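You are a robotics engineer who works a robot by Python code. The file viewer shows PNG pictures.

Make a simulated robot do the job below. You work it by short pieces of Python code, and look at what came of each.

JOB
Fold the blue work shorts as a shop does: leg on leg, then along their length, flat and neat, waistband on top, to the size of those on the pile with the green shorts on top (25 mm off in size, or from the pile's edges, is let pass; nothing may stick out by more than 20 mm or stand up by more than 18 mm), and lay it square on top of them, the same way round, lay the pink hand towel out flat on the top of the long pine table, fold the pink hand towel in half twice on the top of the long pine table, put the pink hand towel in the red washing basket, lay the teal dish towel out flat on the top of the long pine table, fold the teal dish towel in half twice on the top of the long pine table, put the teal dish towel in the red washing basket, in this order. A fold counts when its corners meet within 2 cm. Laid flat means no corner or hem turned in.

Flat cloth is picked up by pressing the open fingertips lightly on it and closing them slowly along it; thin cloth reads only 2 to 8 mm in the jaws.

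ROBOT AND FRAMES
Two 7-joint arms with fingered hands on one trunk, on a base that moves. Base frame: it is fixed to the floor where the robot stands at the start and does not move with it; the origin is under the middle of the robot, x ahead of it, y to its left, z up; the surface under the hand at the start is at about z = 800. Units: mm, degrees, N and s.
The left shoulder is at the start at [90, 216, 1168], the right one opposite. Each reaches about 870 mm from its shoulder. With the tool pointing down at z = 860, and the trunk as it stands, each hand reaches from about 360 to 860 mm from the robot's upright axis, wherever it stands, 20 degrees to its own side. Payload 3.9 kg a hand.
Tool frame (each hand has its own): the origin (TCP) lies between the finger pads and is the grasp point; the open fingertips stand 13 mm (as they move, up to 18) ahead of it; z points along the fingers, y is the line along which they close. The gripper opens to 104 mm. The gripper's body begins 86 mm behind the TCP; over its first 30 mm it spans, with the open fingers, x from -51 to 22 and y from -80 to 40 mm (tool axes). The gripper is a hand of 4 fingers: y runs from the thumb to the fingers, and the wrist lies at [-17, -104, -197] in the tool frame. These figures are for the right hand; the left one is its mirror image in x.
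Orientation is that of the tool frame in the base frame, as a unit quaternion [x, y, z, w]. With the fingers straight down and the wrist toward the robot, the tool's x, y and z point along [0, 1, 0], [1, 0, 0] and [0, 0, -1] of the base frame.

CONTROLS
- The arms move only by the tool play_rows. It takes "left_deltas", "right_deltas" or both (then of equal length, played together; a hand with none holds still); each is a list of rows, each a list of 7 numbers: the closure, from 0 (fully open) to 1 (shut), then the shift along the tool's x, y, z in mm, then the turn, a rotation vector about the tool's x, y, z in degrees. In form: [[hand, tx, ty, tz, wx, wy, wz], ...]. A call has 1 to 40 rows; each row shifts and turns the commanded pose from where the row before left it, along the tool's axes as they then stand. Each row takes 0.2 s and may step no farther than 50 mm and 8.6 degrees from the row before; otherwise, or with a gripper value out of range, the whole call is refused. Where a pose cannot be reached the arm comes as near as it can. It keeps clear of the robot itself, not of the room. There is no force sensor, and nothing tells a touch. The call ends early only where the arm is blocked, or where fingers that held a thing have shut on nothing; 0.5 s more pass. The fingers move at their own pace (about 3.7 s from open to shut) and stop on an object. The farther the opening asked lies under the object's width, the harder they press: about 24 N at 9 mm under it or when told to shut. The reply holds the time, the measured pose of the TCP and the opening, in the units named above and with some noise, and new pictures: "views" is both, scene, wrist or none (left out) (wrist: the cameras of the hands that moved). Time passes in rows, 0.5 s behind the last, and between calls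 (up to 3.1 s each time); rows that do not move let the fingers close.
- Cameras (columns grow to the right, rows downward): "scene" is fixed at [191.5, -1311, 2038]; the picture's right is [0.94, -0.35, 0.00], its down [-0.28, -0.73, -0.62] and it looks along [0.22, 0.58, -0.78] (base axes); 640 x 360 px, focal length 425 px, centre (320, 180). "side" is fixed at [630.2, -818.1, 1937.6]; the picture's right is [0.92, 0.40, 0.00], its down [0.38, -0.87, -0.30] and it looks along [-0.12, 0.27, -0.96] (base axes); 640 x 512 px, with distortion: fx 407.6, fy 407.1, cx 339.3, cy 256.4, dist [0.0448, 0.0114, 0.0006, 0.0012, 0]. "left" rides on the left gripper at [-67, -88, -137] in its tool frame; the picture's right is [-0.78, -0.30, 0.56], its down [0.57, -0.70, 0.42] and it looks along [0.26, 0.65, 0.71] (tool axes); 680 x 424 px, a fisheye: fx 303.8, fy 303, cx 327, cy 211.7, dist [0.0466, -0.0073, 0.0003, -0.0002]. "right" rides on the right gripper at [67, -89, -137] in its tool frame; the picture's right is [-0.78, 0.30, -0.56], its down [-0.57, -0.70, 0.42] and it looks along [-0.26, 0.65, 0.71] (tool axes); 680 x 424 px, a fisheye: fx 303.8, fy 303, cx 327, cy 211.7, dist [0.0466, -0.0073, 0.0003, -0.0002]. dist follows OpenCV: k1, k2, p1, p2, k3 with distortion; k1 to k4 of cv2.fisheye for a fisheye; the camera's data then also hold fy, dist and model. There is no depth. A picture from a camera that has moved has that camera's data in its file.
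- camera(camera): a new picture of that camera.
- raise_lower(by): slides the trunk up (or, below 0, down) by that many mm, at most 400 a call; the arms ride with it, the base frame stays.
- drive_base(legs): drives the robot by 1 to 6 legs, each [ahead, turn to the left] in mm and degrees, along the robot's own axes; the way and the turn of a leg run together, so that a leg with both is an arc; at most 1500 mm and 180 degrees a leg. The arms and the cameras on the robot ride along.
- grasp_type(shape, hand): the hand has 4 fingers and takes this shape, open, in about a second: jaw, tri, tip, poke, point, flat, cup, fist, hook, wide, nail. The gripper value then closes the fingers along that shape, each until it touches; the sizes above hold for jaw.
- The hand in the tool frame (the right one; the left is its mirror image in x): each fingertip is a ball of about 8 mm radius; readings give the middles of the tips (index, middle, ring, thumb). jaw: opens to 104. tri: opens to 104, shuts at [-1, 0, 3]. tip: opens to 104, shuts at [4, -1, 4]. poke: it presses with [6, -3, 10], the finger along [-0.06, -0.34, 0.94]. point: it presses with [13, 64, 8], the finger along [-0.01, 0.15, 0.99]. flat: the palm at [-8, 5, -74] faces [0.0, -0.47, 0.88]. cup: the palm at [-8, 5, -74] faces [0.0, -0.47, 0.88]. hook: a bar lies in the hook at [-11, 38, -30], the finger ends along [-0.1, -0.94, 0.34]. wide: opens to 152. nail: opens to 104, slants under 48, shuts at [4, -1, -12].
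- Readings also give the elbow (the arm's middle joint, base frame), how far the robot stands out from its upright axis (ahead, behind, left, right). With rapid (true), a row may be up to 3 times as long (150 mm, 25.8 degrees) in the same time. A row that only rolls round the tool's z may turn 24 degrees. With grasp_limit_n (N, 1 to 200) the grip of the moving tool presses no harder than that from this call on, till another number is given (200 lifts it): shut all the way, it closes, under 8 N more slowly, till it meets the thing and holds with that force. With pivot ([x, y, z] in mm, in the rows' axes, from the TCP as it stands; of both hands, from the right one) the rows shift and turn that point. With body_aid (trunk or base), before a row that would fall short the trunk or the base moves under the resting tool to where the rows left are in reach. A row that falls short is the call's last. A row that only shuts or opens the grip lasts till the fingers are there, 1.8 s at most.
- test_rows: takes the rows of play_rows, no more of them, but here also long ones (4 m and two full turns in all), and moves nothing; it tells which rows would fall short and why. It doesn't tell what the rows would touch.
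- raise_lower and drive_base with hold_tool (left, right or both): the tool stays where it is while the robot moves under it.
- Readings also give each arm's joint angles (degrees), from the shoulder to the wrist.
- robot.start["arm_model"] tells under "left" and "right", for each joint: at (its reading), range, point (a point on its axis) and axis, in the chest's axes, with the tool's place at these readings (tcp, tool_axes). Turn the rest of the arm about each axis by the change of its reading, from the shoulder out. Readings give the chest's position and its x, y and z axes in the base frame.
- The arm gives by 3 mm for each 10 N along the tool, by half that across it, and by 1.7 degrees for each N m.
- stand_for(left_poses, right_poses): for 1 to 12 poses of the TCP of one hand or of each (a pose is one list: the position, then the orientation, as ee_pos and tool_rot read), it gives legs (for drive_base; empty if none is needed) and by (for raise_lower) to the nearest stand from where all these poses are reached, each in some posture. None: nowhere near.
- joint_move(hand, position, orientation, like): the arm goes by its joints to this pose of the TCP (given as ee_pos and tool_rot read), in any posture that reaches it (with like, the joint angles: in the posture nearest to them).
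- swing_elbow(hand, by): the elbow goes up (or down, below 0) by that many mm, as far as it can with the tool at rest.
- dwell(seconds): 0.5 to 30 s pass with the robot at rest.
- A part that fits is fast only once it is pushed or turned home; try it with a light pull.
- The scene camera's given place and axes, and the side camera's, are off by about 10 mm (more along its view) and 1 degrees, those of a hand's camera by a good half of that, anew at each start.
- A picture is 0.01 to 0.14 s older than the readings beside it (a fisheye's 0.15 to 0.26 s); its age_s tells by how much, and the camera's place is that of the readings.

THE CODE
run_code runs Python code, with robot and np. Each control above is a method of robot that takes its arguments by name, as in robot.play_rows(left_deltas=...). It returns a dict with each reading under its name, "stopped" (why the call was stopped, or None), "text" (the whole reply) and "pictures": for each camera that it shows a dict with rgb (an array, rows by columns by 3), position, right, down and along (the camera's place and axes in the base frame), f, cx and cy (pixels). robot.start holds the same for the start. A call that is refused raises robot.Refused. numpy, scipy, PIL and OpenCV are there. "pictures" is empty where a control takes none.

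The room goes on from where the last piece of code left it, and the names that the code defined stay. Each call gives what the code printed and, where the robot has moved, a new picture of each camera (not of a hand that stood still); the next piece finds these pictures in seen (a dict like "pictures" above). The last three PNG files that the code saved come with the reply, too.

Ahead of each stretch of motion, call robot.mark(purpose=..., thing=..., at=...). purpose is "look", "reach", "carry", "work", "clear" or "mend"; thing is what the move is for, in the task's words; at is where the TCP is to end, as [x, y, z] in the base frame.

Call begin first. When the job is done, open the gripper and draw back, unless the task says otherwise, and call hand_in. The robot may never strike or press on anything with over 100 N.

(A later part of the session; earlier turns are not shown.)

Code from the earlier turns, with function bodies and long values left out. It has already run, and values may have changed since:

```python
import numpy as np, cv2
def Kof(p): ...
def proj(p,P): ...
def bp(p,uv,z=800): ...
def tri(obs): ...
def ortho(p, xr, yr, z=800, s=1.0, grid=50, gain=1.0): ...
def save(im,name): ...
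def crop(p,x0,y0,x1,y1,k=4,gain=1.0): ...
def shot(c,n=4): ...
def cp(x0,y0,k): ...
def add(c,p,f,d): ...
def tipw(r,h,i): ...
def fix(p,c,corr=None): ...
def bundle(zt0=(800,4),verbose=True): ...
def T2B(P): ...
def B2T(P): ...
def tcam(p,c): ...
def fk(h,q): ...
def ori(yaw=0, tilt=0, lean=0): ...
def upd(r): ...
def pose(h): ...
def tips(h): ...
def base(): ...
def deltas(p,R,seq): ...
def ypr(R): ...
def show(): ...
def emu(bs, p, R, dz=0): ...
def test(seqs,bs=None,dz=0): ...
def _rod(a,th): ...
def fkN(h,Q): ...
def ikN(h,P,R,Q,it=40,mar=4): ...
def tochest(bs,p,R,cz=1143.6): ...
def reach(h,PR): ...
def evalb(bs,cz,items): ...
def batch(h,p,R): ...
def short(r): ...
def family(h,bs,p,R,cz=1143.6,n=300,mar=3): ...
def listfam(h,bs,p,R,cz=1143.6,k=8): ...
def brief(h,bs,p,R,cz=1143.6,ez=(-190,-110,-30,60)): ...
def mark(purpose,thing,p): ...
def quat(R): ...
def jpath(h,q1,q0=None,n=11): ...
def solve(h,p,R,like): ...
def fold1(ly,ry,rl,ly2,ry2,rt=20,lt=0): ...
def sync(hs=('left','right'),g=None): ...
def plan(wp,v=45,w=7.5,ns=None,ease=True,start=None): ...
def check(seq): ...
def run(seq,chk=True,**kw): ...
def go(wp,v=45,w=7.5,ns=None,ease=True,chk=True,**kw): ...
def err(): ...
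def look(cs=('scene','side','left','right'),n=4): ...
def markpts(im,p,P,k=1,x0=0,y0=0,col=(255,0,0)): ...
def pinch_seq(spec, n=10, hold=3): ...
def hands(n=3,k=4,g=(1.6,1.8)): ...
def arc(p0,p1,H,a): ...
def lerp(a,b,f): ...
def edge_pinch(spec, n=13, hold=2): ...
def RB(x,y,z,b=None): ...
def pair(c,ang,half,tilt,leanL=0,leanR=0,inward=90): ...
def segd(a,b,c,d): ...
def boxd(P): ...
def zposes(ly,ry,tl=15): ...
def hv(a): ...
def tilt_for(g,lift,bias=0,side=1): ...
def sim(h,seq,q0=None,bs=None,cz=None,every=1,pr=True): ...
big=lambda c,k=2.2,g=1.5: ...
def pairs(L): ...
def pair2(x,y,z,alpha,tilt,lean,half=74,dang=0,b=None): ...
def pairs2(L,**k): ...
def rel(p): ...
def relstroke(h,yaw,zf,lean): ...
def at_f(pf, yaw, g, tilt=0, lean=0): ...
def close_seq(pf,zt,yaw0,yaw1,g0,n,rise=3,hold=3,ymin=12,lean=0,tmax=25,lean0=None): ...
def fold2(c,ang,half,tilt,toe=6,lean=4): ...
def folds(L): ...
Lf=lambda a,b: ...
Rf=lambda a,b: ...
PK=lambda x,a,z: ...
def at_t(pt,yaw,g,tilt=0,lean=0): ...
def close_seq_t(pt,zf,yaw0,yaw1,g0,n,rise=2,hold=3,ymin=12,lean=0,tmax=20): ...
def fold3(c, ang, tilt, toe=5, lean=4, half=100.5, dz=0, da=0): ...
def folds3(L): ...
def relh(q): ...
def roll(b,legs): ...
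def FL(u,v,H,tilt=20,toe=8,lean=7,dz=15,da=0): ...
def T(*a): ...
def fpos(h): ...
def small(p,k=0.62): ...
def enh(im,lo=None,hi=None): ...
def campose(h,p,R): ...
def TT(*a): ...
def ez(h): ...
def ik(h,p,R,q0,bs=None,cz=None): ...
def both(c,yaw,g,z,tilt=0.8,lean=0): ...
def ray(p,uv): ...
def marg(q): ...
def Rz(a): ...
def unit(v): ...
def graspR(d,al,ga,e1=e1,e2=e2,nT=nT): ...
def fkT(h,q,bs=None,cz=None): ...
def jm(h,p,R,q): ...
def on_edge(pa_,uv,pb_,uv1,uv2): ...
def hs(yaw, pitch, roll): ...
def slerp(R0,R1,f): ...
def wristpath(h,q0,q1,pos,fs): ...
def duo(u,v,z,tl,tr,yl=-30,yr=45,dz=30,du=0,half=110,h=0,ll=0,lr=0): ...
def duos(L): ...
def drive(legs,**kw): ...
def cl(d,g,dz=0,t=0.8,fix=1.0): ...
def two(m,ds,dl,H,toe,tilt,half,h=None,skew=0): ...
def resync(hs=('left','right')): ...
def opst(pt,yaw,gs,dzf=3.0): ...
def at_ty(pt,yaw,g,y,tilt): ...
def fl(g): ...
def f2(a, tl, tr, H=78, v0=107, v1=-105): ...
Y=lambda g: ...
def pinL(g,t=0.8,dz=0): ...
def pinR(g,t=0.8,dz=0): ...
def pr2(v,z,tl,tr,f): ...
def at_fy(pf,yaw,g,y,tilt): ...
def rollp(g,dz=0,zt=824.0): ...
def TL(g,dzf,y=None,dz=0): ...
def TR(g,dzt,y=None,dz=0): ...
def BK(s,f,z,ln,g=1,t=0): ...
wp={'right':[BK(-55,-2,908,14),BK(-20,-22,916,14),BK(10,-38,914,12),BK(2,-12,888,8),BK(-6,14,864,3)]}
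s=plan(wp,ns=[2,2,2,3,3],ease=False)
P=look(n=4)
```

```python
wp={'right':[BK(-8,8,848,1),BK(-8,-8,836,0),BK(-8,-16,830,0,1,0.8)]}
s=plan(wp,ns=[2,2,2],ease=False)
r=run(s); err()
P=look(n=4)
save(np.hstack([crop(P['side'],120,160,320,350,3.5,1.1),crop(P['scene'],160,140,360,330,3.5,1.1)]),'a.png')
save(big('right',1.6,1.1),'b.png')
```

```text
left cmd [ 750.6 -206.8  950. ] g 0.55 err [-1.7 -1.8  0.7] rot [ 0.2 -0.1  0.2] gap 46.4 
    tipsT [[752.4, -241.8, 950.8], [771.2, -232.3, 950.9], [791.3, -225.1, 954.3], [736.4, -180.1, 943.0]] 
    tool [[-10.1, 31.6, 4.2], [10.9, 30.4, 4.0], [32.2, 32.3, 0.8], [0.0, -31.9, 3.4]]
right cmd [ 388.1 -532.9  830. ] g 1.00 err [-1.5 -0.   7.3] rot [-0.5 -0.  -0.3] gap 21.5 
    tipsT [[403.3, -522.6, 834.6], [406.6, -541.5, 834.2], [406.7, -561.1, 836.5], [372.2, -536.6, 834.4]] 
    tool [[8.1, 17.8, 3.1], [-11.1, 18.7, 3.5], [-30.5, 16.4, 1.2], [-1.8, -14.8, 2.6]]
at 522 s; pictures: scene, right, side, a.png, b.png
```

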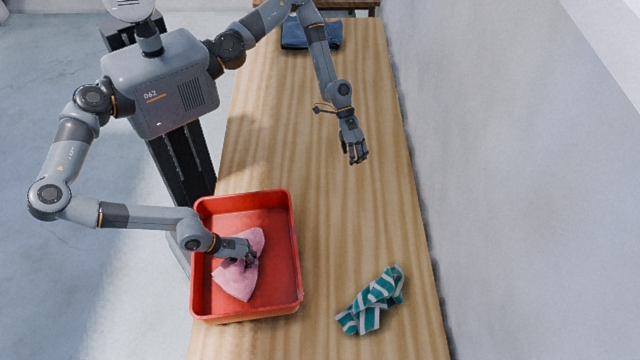

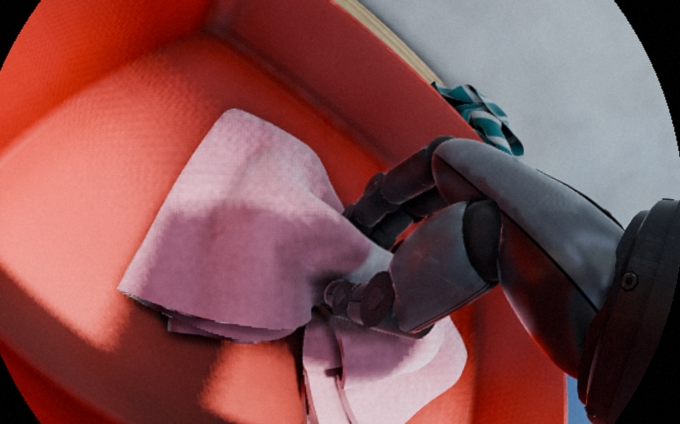

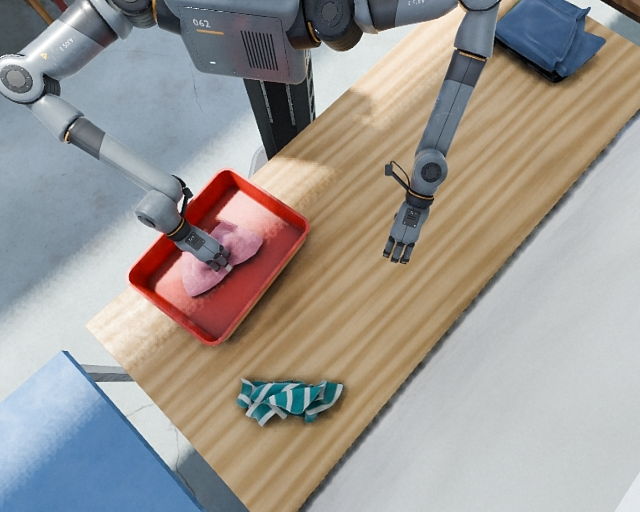

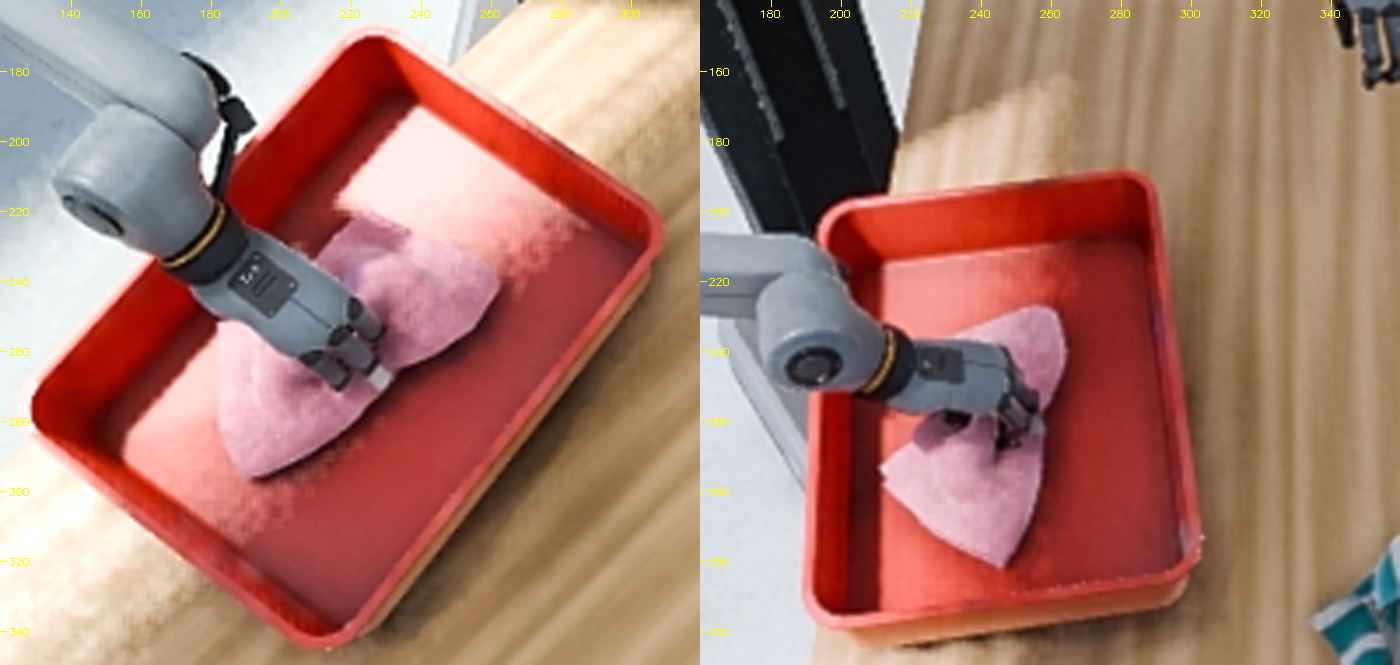

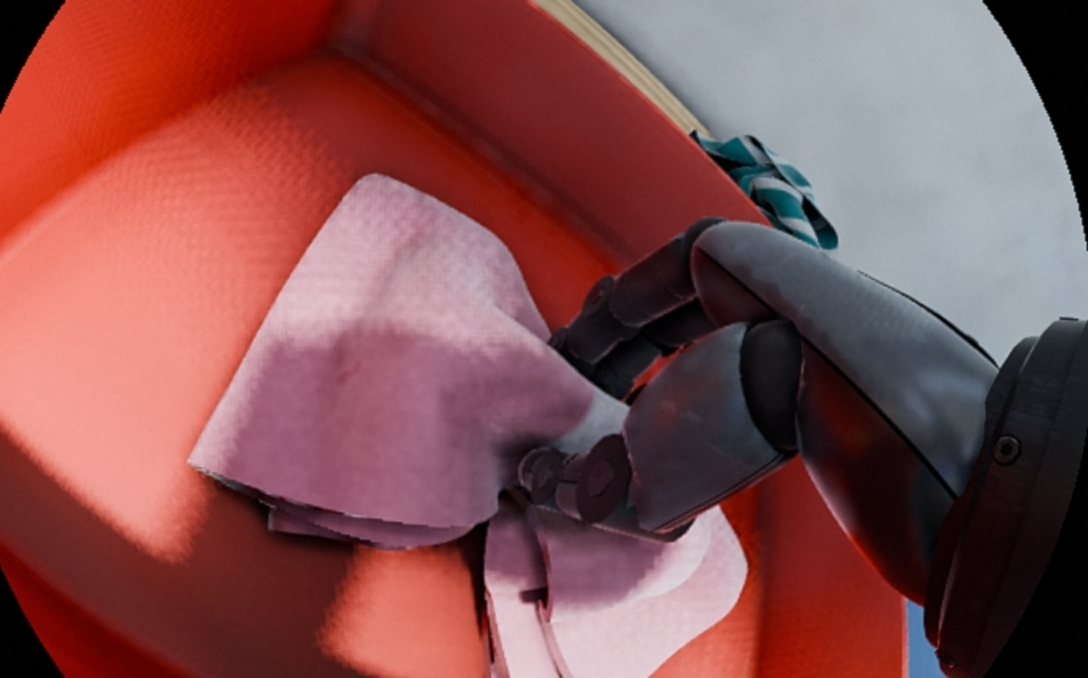

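```python
s=[BK(-8,-16,834,0,1,0.8)]+[BK(-8,-16,834-3*i/10,0,g,0.8) for i,g in enumerate(np.linspace(0.72,0.2,11))]
mark('clear','pink hand towel',BK(-8,-16,900,0)[0])
r=run({'right':s}); err()
P=look(n=4)
save(np.hstack([crop(P['side'],120,160,320,350,3.5,1.1),crop(P['scene'],160,140,360,330,3.5,1.1)]),'a.png')
save(big('right',1.6,1.1),'b.png')
```

```text
left cmd [ 750.6 -206.8  950. ] g 0.55 err [-1.6 -2.3  0.4] rot [ 0.2 -0.1  0.2] gap 46.4 
    tipsT [[752.5, -242.3, 950.5], [771.2, -232.8, 950.6], [791.3, -225.6, 954.0], [736.5, -180.6, 942.7]] 
    tool [[-10.1, 31.6, 4.2], [10.9, 30.4, 4.0], [32.2, 32.3, 0.8], [0.0, -31.9, 3.4]]
right cmd [ 388.1 -532.9  831. ] g 0.20 err [-3.4 -0.1  2.3] rot [ 0.   0.3 -0.2] gap 84.7 
    tipsT [[431.6, -516.4, 828.9], [434.3, -537.7, 829.8], [434.7, -561.0, 833.5], [341.6, -538.1, 828.4]] 
    tool [[10.6, 48.6, 5.1], [-10.9, 48.6, 4.1], [-34.0, 46.1, 0.3], [0.2, -43.4, 4.3]]
at 527 s; pictures: scene, right, side, a.png, b.png
```

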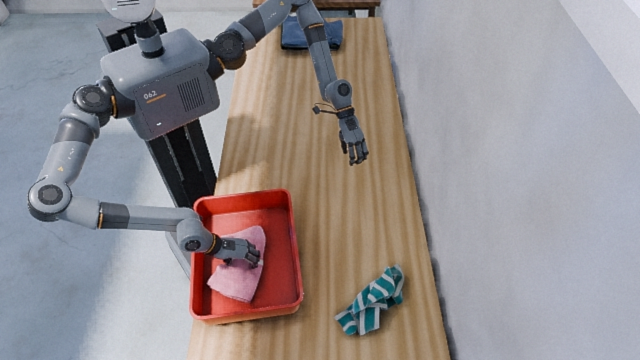

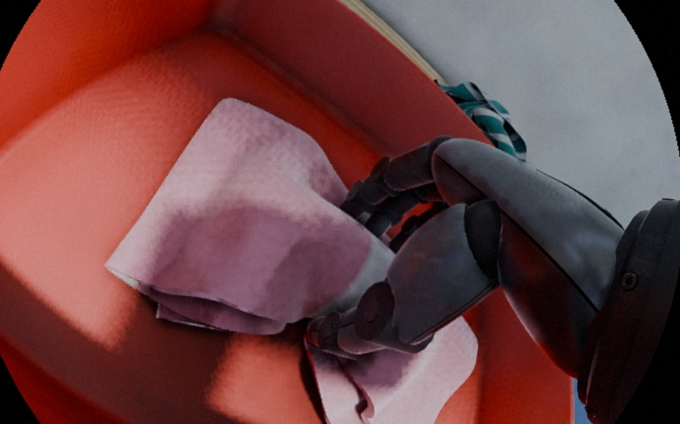

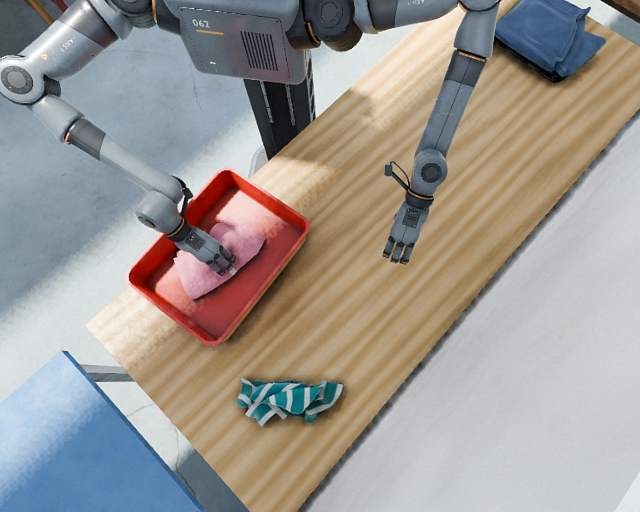

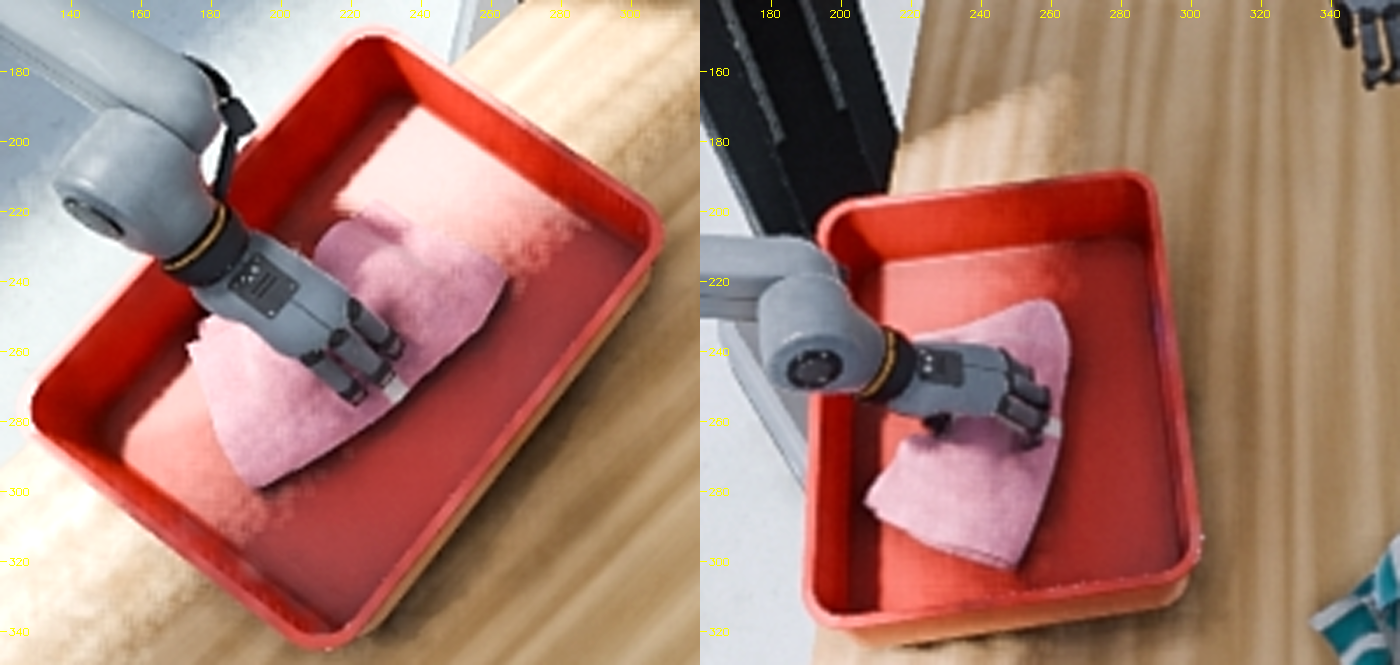

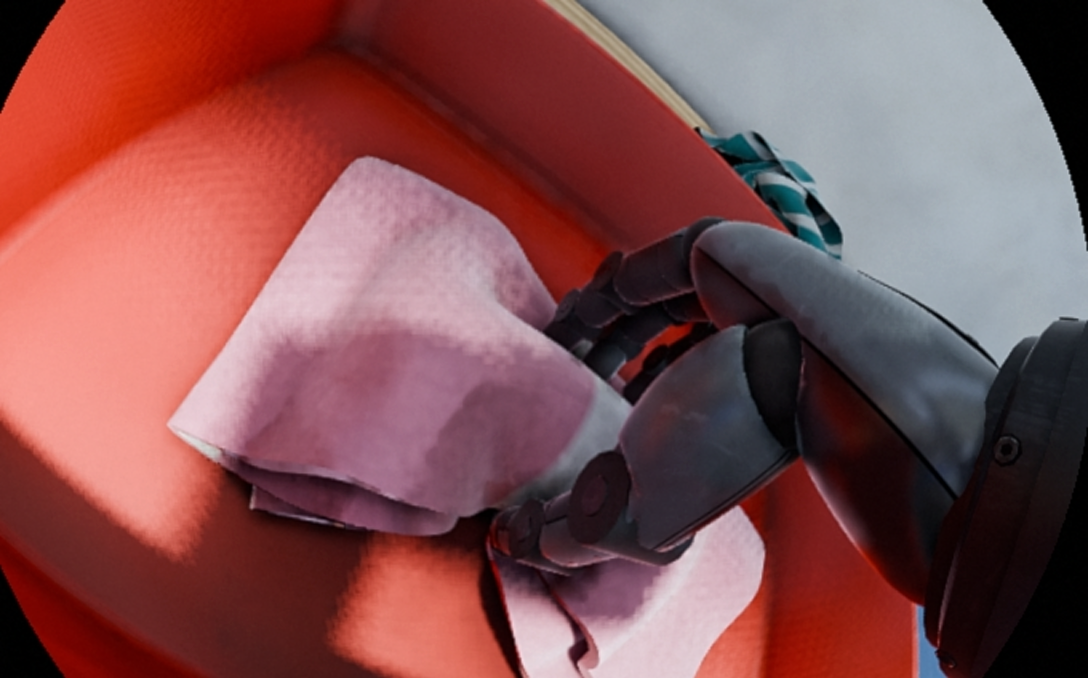

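```python
wp={'right':[BK(-8,-16,850,0,0.15,0.8),BK(-4,-8,890,0,0.2),BK(30,40,935,0,0.35)]}
s=plan(wp,ns=[1,2,3],ease=False)
r=run(s)
P=look(n=6)
save(np.hstack([ortho(P['side'],(230,590),(-740,-320),815,1.7,50,1.1),ortho(P['scene'],(230,590),(-740,-320),815,1.7,50,1.1)]),'a.png')
save(big('right',1.6,1.1),'b.png')
```

```text
at 529 s; pictures: scene, right, side, a.png, b.png
```

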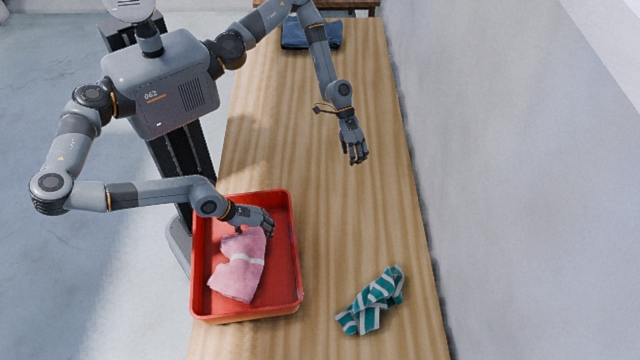

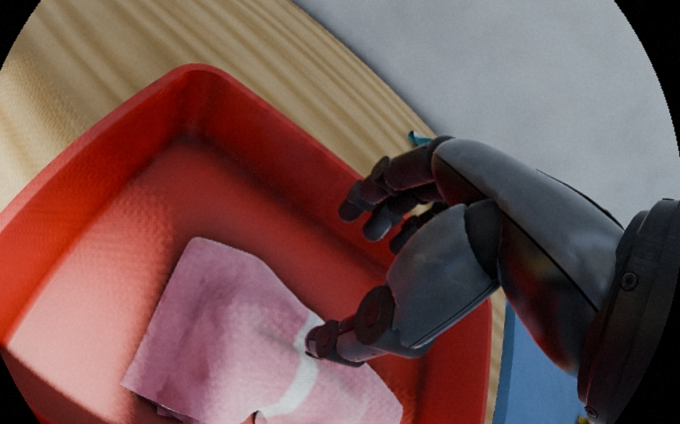

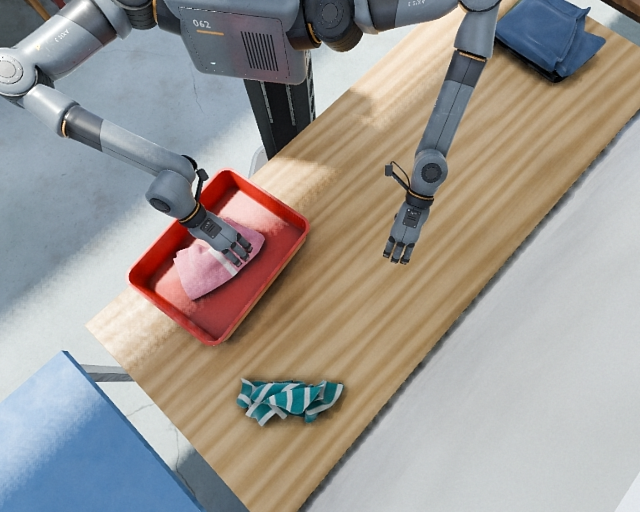

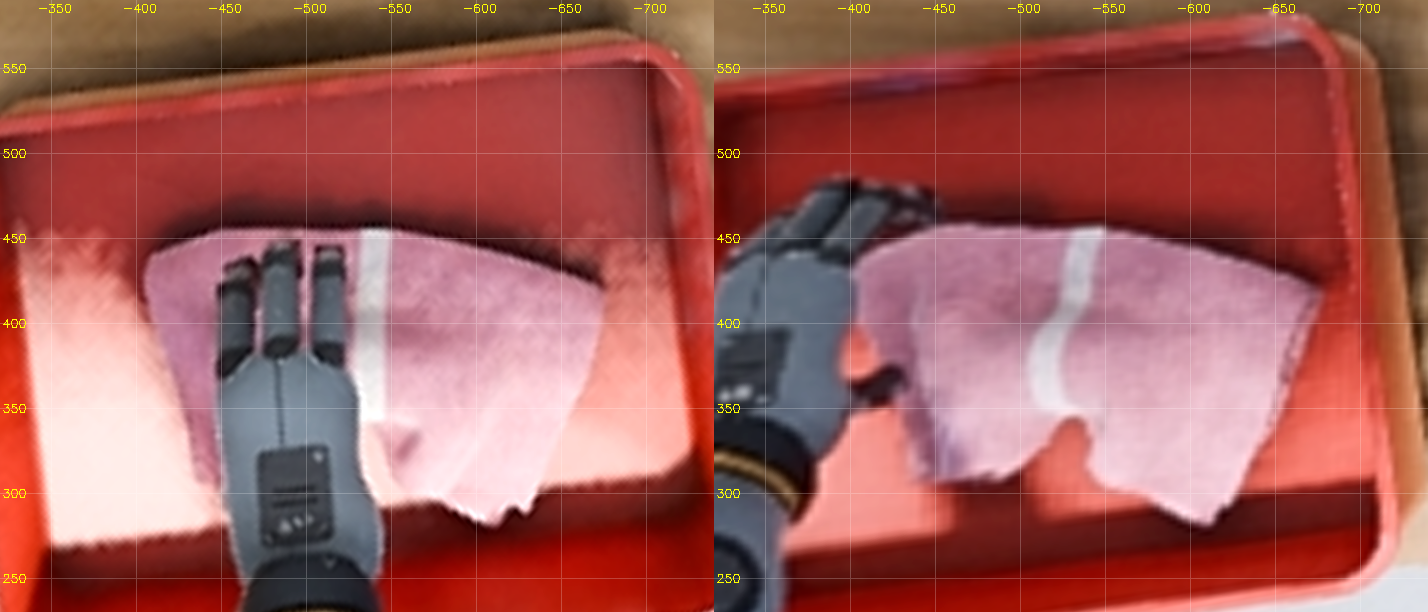

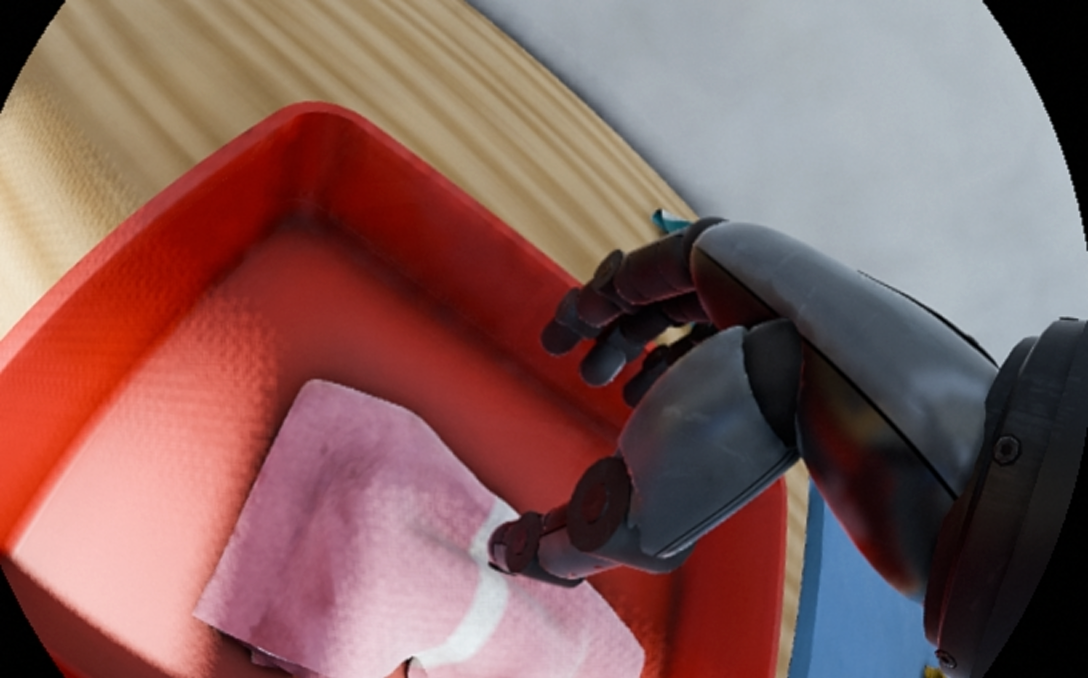

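```python
show()
wpS={'left':[(np.array([620,-300,975.]),ori(-75,4,0),0.6),(np.array([440,-420,960.]),ori(-82,0,0),0.7),(np.array([365,-440,930.]),ori(-83,-8,0),0.75)],
     'right':[BK(-10,0,938,0,0.5),(np.array([360,-590,925.]),ori(-8,0,0),0.66),(np.array([340,-606,895.]),ori(-15,0,0),0.66)]}
sS=plan(wpS,ns=[4,5,3],ease=False)
ol=sim('left',sS['left'],every=2); o=sim('right',sS['right'],every=2)
check(sS)
```

```text
t 528.5 stopped None base [132.9 -67.2 -54.2] chest z 1229.2
left [ 749.2 -208.9  950.1] ypr [-66.4   7.8  -0.1] gap 46.4 q [60.0, 117.0, -104.0, 122.0, 8.0, -2.0, 84.0] elb [ 574.  168. 1329.]
   tips [[-10.1, 31.6, 4.2], [10.9, 30.4, 4.0], [32.2, 32.3, 0.8], [0.0, -31.9, 3.4]]
right [ 436.4 -488.9  937.4] ypr [ 7.2 -0.2 -0. ] gap 67.9 q [74.0, 58.0, -87.0, 118.0, 65.0, -37.0, 24.0] elb [  -3. -558. 1229.]
   tips [[11.6, 41.7, 3.4], [-11.2, 40.9, 3.8], [-33.0, 41.4, -0.2], [-0.5, -42.0, 3.1]]
0 [ 719. -230.  960.] e 0.0 [45, 117, -85, 129, 22, -8, 72] el [ 575.  163. 1336.] wr [ 688. -105. 1142.] box 377.0
2 [ 654. -276.  973.] e 0.0 [44, 113, -75, 138, 36, -21, 61] el [ 590.  151. 1325.] wr [ 634. -156. 1160.] box 328.0
4 [ 584. -326.  974.] e 0.0 [-1, 60, -14, 140, 41, -68, 29] el [ 570.  130. 1078.] wr [ 573. -210. 1165.] box 285.0
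6 [ 508. -382.  969.] e 0.0 [15, 50, -33, 138, 31, -78, 36] el [ 577.   51. 1046.] wr [ 504. -271. 1162.] box 258.0
8 [ 440. -420.  960.] e 0.0 [24, 40, -46, 134, 25, -83, 41] el [ 568.  -14. 1029.] wr [ 442. -314. 1156.] box 251.0
10 [ 387. -437.  942.] e 0.0 [31, 32, -53, 128, 24, -90, 46] el [ 550.  -64. 1020.] wr [ 393. -350. 1148.] box 251.0
11 [ 365. -440.  930.] e 0.0 [32, 28, -56, 125, 24, -91, 47] el [ 540.  -80. 1017.] wr [ 373. -362. 1139.] box 250.0
0 [ 430. -499.  937.] e 0.0 [73, 59, -87, 117, 66, -36, 21] el [  -9. -558. 1232.] wr [ 329. -529. 1133.] box 359.0
2 [ 413. -522.  938.] e 0.0 [74, 63, -87, 117, 71, -35, 16] el [ -25. -556. 1240.] wr [ 311. -551. 1134.] box 367.0
4 [ 395. -545.  937.] e 0.0 [73, 66, -87, 117, 72, -34, 15] el [ -42. -554. 1244.] wr [ 292. -569. 1134.] box 372.0
6 [ 377. -570.  933.] e 0.0 [71, 70, -87, 118, 68, -33, 21] el [ -60. -550. 1244.] wr [ 272. -583. 1129.] box 375.0
8 [ 360. -590.  925.] e 0.0 [68, 72, -87, 118, 63, -33, 27] el [ -74. -546. 1240.] wr [ 254. -592. 1122.] box 376.0
10 [ 346. -602.  907.] e 0.0 [65, 73, -87, 117, 56, -32, 34] el [ -84. -543. 1230.] wr [ 240. -596. 1104.] box 374.0
11 [ 340. -606.  895.] e 0.0 [62, 72, -87, 116, 52, -32, 37] el [ -87. -542. 1222.] wr [ 235. -595. 1092.] box 372.0
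at 529 s; pictures: scene, side
```

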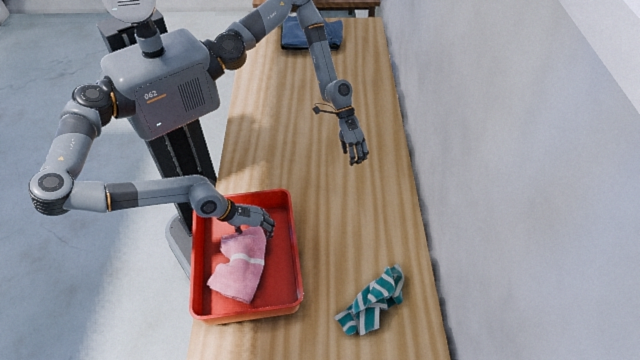

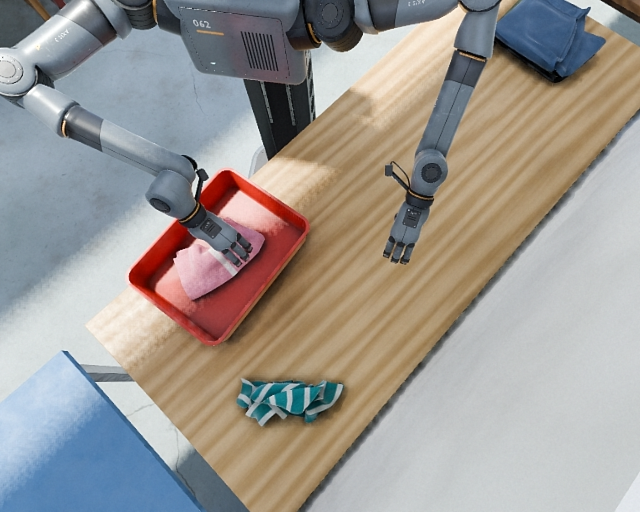

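```python
wpS={'left':[(np.array([690,-350,965.]),ori(-78,0,0),0.6),(np.array([540,-450,962.]),ori(-86,-5,0),0.68),(np.array([420,-460,945.]),ori(-88,-8,0),0.72),(np.array([358,-440,905.]),ori(-88,-10,0),0.75)],
     'right':[BK(-10,0,938,0,0.5),(np.array([372,-580,932.]),ori(-4,0,0),0.62),(np.array([345,-606,915.]),ori(-13,0,0),0.66),(np.array([338,-612,885.]),ori(-15,0,0),0.66)]}
sS=plan(wpS,ns=[4,4,3,3],ease=False)
ol=sim('left',sS['left'],every=2); o=sim('right',sS['right'],every=4)
check(sS)
```

```text
0 [ 744. -244.  955.] e 0.0 [44, 112, -79, 126, 46, -11, 50] el [ 590.  151. 1322.] wr [ 714. -122. 1140.] box 404.0
2 [ 715. -312.  963.] e 0.0 [50, 101, -73, 124, 63, -26, 35] el [ 620.  116. 1291.] wr [ 700. -199. 1155.] box 402.0
4 [ 672. -371.  965.] e 0.0 [56, 89, -72, 122, 65, -37, 33] el [ 642.   70. 1262.] wr [ 670. -268. 1163.] box 397.0
6 [ 601. -426.  964.] e 0.0 [60, 77, -72, 121, 60, -47, 40] el [ 653.   11. 1233.] wr [ 606. -331. 1166.] box 376.0
8 [ 524. -452.  961.] e 0.0 [63, 67, -74, 122, 56, -55, 47] el [ 651.  -37. 1214.] wr [ 535. -366. 1167.] box 348.0
10 [ 444. -459.  951.] e 0.0 [64, 57, -76, 125, 50, -63, 56] el [ 641.  -81. 1193.] wr [ 458. -380. 1159.] box 313.0
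12 [ 391. -457.  933.] e 0.0 [64, 49, -79, 125, 45, -67, 62] el [ 627. -112. 1175.] wr [ 405. -383. 1143.] box 285.0
14 [ 358. -440.  905.] e 0.0 [62, 45, -83, 125, 40, -69, 67] el [ 617. -122. 1154.] wr [ 373. -371. 1117.] box 256.0
0 [ 431. -499.  936.] e 0.0 [73, 59, -87, 117, 66, -36, 22] el [  -8. -558. 1231.] wr [ 329. -528. 1133.] box 358.0
4 [ 399. -541.  938.] e 0.0 [73, 66, -87, 117, 73, -34, 14] el [ -39. -554. 1244.] wr [ 296. -567. 1134.] box 372.0
8 [ 368. -584.  931.] e 0.0 [70, 71, -87, 117, 66, -33, 23] el [ -67. -548. 1243.] wr [ 263. -591. 1127.] box 379.0
12 [ 341. -609.  905.] e 0.0 [64, 73, -87, 116, 56, -31, 34] el [ -87. -542. 1230.] wr [ 236. -601. 1102.] box 377.0
14 [ 338. -612.  885.] e 0.0 [61, 72, -87, 114, 52, -30, 37] el [ -86. -542. 1218.] wr [ 233. -601. 1082.] box 377.0
at 529 s; pictures: scene, side
```

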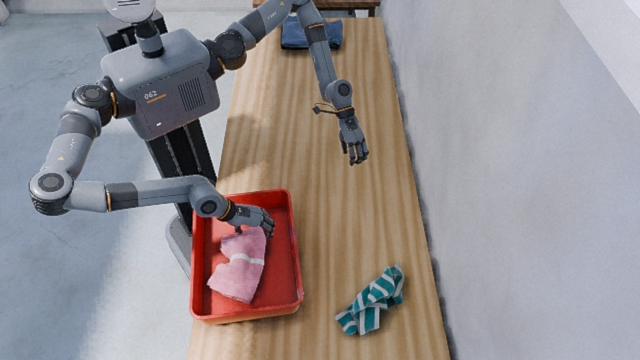

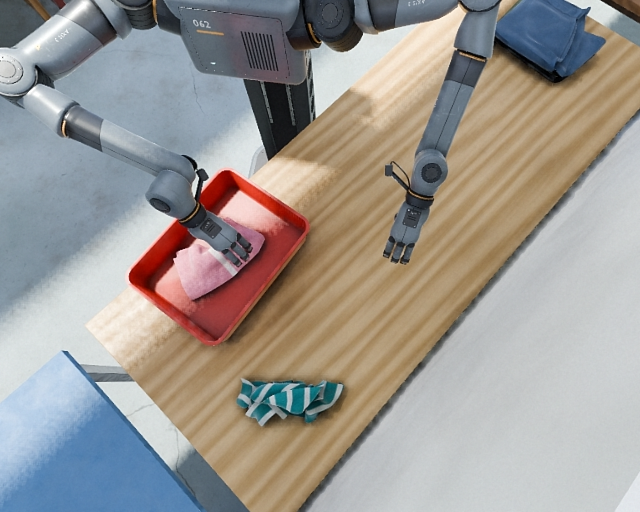

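```python
mark('mend','pink hand towel',(345,-612,830))
r=run(sS); err()
P=look(n=6)
save(np.hstack([ortho(P['left'],(230,530),(-720,-360),822,2,50,1.1),ortho(P['right'],(230,530),(-720,-360),822,2,50,1.1)]),'a.png')
save(np.vstack([big('left',1.3,1.2),big('right',1.3,1.2)]),'b.png')
```

```text
left cmd [ 358. -440.  905.] g 0.75 err [-3.5 -0.9  0.3] rot [0.2 0.2 0.2] gap 26.4 
    tipsT [[345.8, -460.3, 898.4], [366.4, -461.0, 898.0], [386.8, -460.7, 901.9], [353.4, -422.5, 906.3]] 
    tool [[-9.3, 20.1, 3.4], [11.2, 21.5, 3.6], [31.7, 21.1, -0.3], [-0.5, -18.3, 2.3]]
right cmd [ 338. -612.  885.] g 0.66 err [-3.6 -0.3  2.1] rot [-0.2  0.  -0. ] gap 36.2 
    tipsT [[361.3, -610.5, 883.5], [356.4, -629.6, 883.6], [351.3, -649.5, 887.2], [308.0, -605.3, 883.6]] 
    tool [[8.7, 25.5, 3.7], [-11.0, 25.7, 3.6], [-31.6, 26.0, -0.1], [0.0, -27.3, 3.4]]
at 532 s; pictures: scene, right, left, side, a.png, b.png
```

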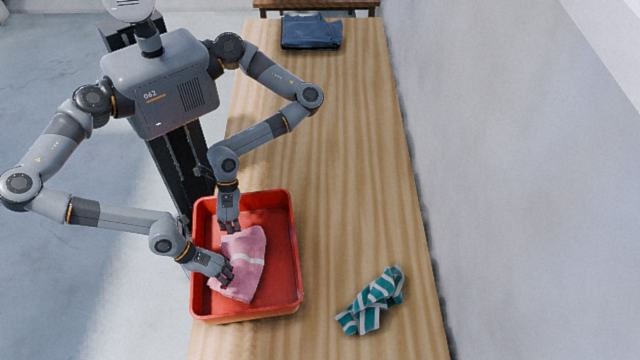

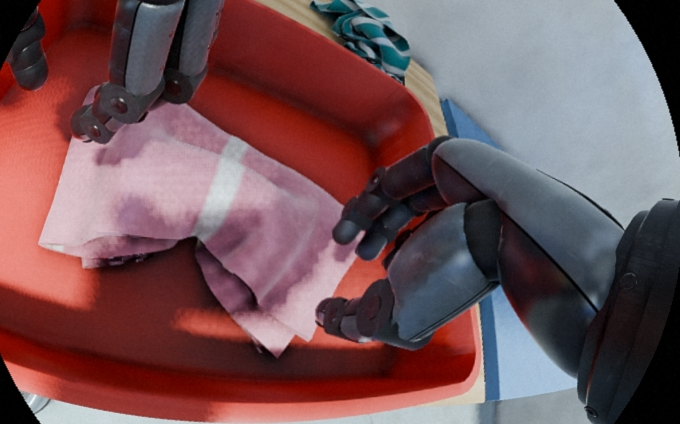

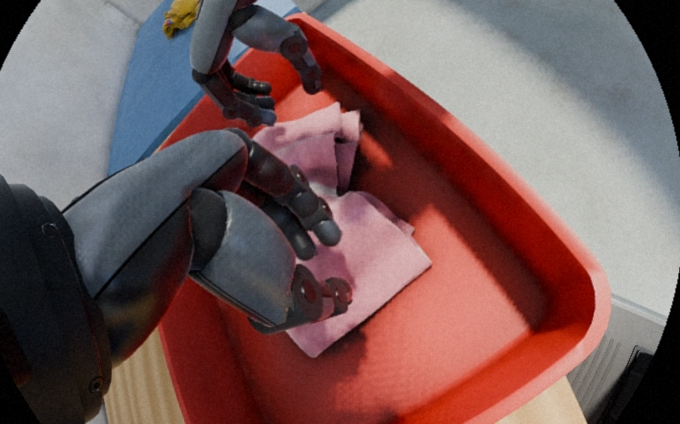

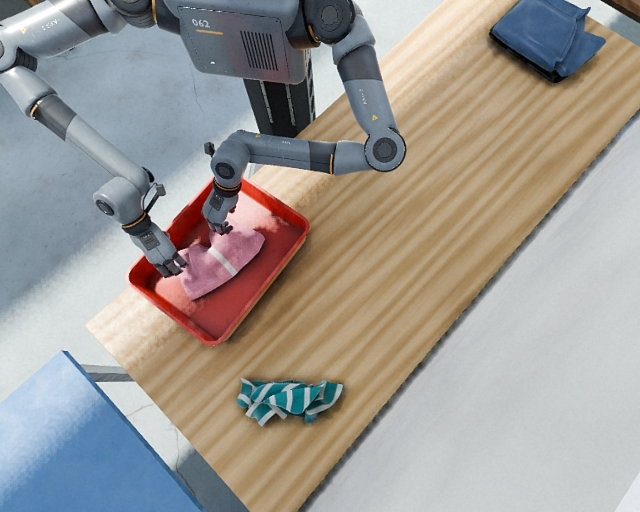

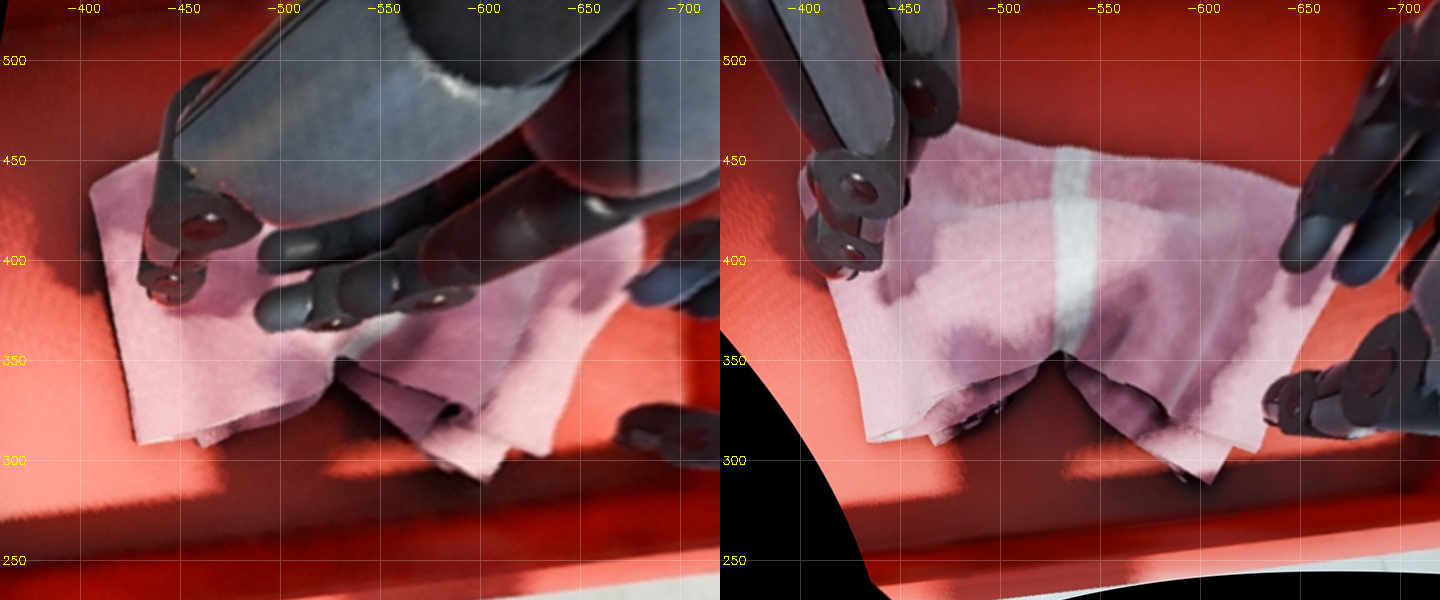

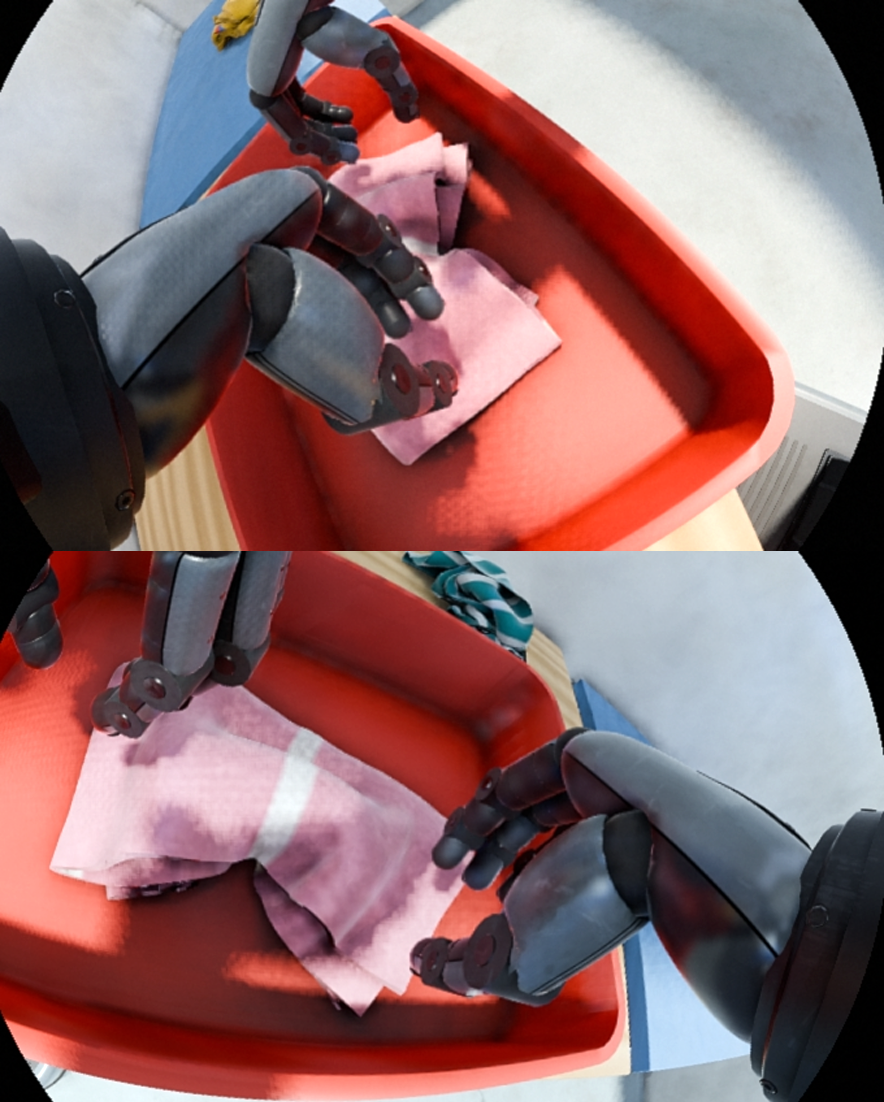

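```python
for yw,tl in ((-5,-18),(-20,-18),(-165,12)):
    wp={'left':[(np.array([420,-445,910.]),ori((yw-88)/2,-8,0),0.7),(np.array([445,-447,880.]),ori(yw,tl*0.7,0),0.69),(np.array([440,-447,826.]),ori(yw,tl,0),0.8),(np.array([420,-435,950.]),ori(yw,0,0),1),(np.array([345,-440,940.]),ori(yw,0,0),1),(np.array([450,-430,838.]),ori(yw,tl,0),1)]}
    s=plan(wp,ns=[6,6,3,4,3,4],ease=False); print(yw); o=sim('left',s['left'],every=3)
# floor height from the sun patch corner
save(np.hstack([crop(P['left'],440,180,620,380,4,1.1),crop(P['side'],200,165,320,285,6.667,1.0)[:800]]),'a.png')
```

```text
-5
0 [ 368. -441.  907.] e 0.0 [54, 43, -76, 125, 36, -76, 66] el [ 609. -108. 1121.] wr [ 376. -370. 1118.] box 257.0
3 [ 396. -443.  909.] e 0.0 [52, 43, -74, 124, 33, -83, 79] el [ 608. -102. 1114.] wr [ 382. -370. 1120.] box 261.0
6 [ 417. -445.  910.] e 0.0 [51, 41, -73, 122, 31, -91, 92] el [ 602. -105. 1104.] wr [ 381. -376. 1119.] box 266.0
9 [ 431. -446.  906.] e 0.0 [49, 38, -70, 119, 31, -99, 104] el [ 592. -112. 1092.] wr [ 382. -392. 1117.] box 279.0
12 [ 442. -447.  894.] e 0.0 [47, 34, -68, 114, 33, -106, 116] el [ 578. -118. 1077.] wr [ 386. -410. 1107.] box 297.0
15 [ 445. -447.  871.] e 0.0 [45, 31, -66, 109, 34, -108, 124] el [ 563. -121. 1061.] wr [ 391. -425. 1087.] box 312.0
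18 [ 440. -447.  826.] e 0.0 [42, 30, -67, 104, 34, -101, 123] el [ 557. -112. 1049.] wr [ 403. -427. 1045.] box 320.0
21 [ 431. -440.  903.] e 0.0 [57, 34, -76, 115, 42, -111, 136] el [ 584. -149. 1113.] wr [ 355. -416. 1112.] box 283.0
24 [ 406. -436.  949.] e 0.0 [78, 33, -88, 120, 58, -111, 151] el [ 580. -201. 1205.] wr [ 304. -410. 1146.] box 248.0
27 [ 345. -440.  940.] e 0.0 [82, 23, -90, 116, 64, -111, 159] el [ 541. -239. 1209.] wr [ 243. -414. 1137.] box 216.0
30 [ 382. -436.  893.] e 0.0 [76, 33, -91, 117, 59, -98, 151] el [ 581. -196. 1192.] wr [ 318. -414. 1106.] box 259.0
32 [ 450. -430.  838.] e 0.0 [70, 43, -94, 113, 56, -83, 141] el [ 612. -147. 1180.] wr [ 413. -410. 1057.] box 312.0
-20
0 [ 368. -441.  907.] e 0.0 [54, 43, -76, 125, 36, -75, 65] el [ 610. -107. 1122.] wr [ 377. -370. 1118.] box 258.0
3 [ 396. -443.  909.] e 0.0 [52, 44, -74, 125, 34, -81, 76] el [ 611.  -99. 1118.] wr [ 387. -369. 1120.] box 264.0
6 [ 417. -445.  910.] e 0.0 [51, 43, -73, 123, 31, -87, 86] el [ 608.  -98. 1111.] wr [ 389. -372. 1119.] box 268.0
9 [ 431. -446.  906.] e 0.0 [50, 41, -71, 121, 32, -93, 96] el [ 601. -103. 1102.] wr [ 392. -384. 1117.] box 279.0
12 [ 442. -447.  894.] e 0.0 [48, 38, -69, 117, 33, -98, 105] el [ 591. -109. 1089.] wr [ 395. -399. 1107.] box 293.0
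15 [ 445. -447.  871.] e 0.0 [46, 35, -69, 112, 34, -100, 112] el [ 580. -112. 1075.] wr [ 399. -412. 1087.] box 305.0
18 [ 440. -447.  826.] e 0.0 [44, 34, -70, 106, 34, -94, 111] el [ 572. -108. 1062.] wr [ 409. -418. 1045.] box 316.0
21 [ 431. -440.  903.] e 0.0 [48, 34, -70, 117, 30, -108, 116] el [ 578. -122. 1080.] wr [ 364. -397. 1112.] box 273.0
24 [ 406. -436.  949.] e 0.0 [67, 36, -83, 124, 42, -111, 132] el [ 592. -170. 1161.] wr [ 314. -384. 1146.] box 233.0
27 [ 345. -440.  940.] e 0.0 [75, 26, -88, 121, 49, -111, 142] el [ 558. -217. 1176.] wr [ 254. -389. 1137.] box 201.0
30 [ 382. -436.  893.] e 0.0 [69, 35, -88, 119, 49, -97, 135] el [ 590. -173. 1163.] wr [ 326. -398. 1106.] box 251.0
32 [ 450. -430.  838.] e 0.0 [63, 44, -89, 114, 48, -83, 124] el [ 615. -126. 1156.] wr [ 419. -401. 1057.] box 308.0
-165
0 [ 368. -441.  907.] e 0.0 [55, 45, -76, 125, 40, -70, 56] el [ 615. -104. 1131.] wr [ 389. -372. 1118.] box 267.0
3 [ 396. -443.  909.] e 0.0 [57, 51, -75, 123, 51, -59, 35] el [ 629.  -88. 1154.] wr [ 436. -379. 1120.] box 300.0
6 [ 417. -445.  910.] e 0.0 [60, 54, -75, 120, 66, -53, 12] el [ 636.  -83. 1174.] wr [ 473. -391. 1119.] box 331.0
9 [ 431. -446.  906.] e 0.0 [61, 56, -73, 115, 85, -48, -17] el [ 639.  -77. 1180.] wr [ 516. -399. 1107.] box 363.0
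12 [ 442. -447.  894.] e 0.0 [58, 54, -68, 106, 104, -53, -48] el [ 635.  -80. 1166.] wr [ 556. -414. 1083.] box 399.0
15 [ 445. -447.  871.] e 0.0 [55, 49, -65, 96, 113, -60, -69] el [ 624.  -92. 1142.] wr [ 579. -428. 1048.] box 425.0
18 [ 440. -447.  826.] e 0.0 [51, 44, -65, 89, 114, -59, -76] el [ 611.  -96. 1116.] wr [ 583. -426.  997.] box 429.0
21 [ 431. -440.  903.] e 0.0 [59, 52, -66, 104, 110, -59, -60] el [ 632.  -89. 1165.] wr [ 553. -424. 1090.] box 405.0
24 [ 406. -436.  949.] e 0.0 [65, 53, -67, 112, 106, -60, -48] el [ 636.  -98. 1194.] wr [ 512. -425. 1146.] box 382.0
27 [ 345. -440.  940.] e 0.0 [66, 47, -71, 115, 99, -56, -39] el [ 624. -125. 1184.] wr [ 451. -429. 1136.] box 350.0
30 [ 382. -436.  893.] e 0.0 [58, 49, -69, 108, 106, -54, -55] el [ 627.  -96. 1154.] wr [ 510. -419. 1075.] box 376.0
32 [ 450. -430.  838.] e 0.0 [51, 49, -65, 93, 116, -59, -76] el [ 622.  -78. 1127.] wr [ 593. -409. 1008.] box 422.0
at 532 s; pictures: a.png
```

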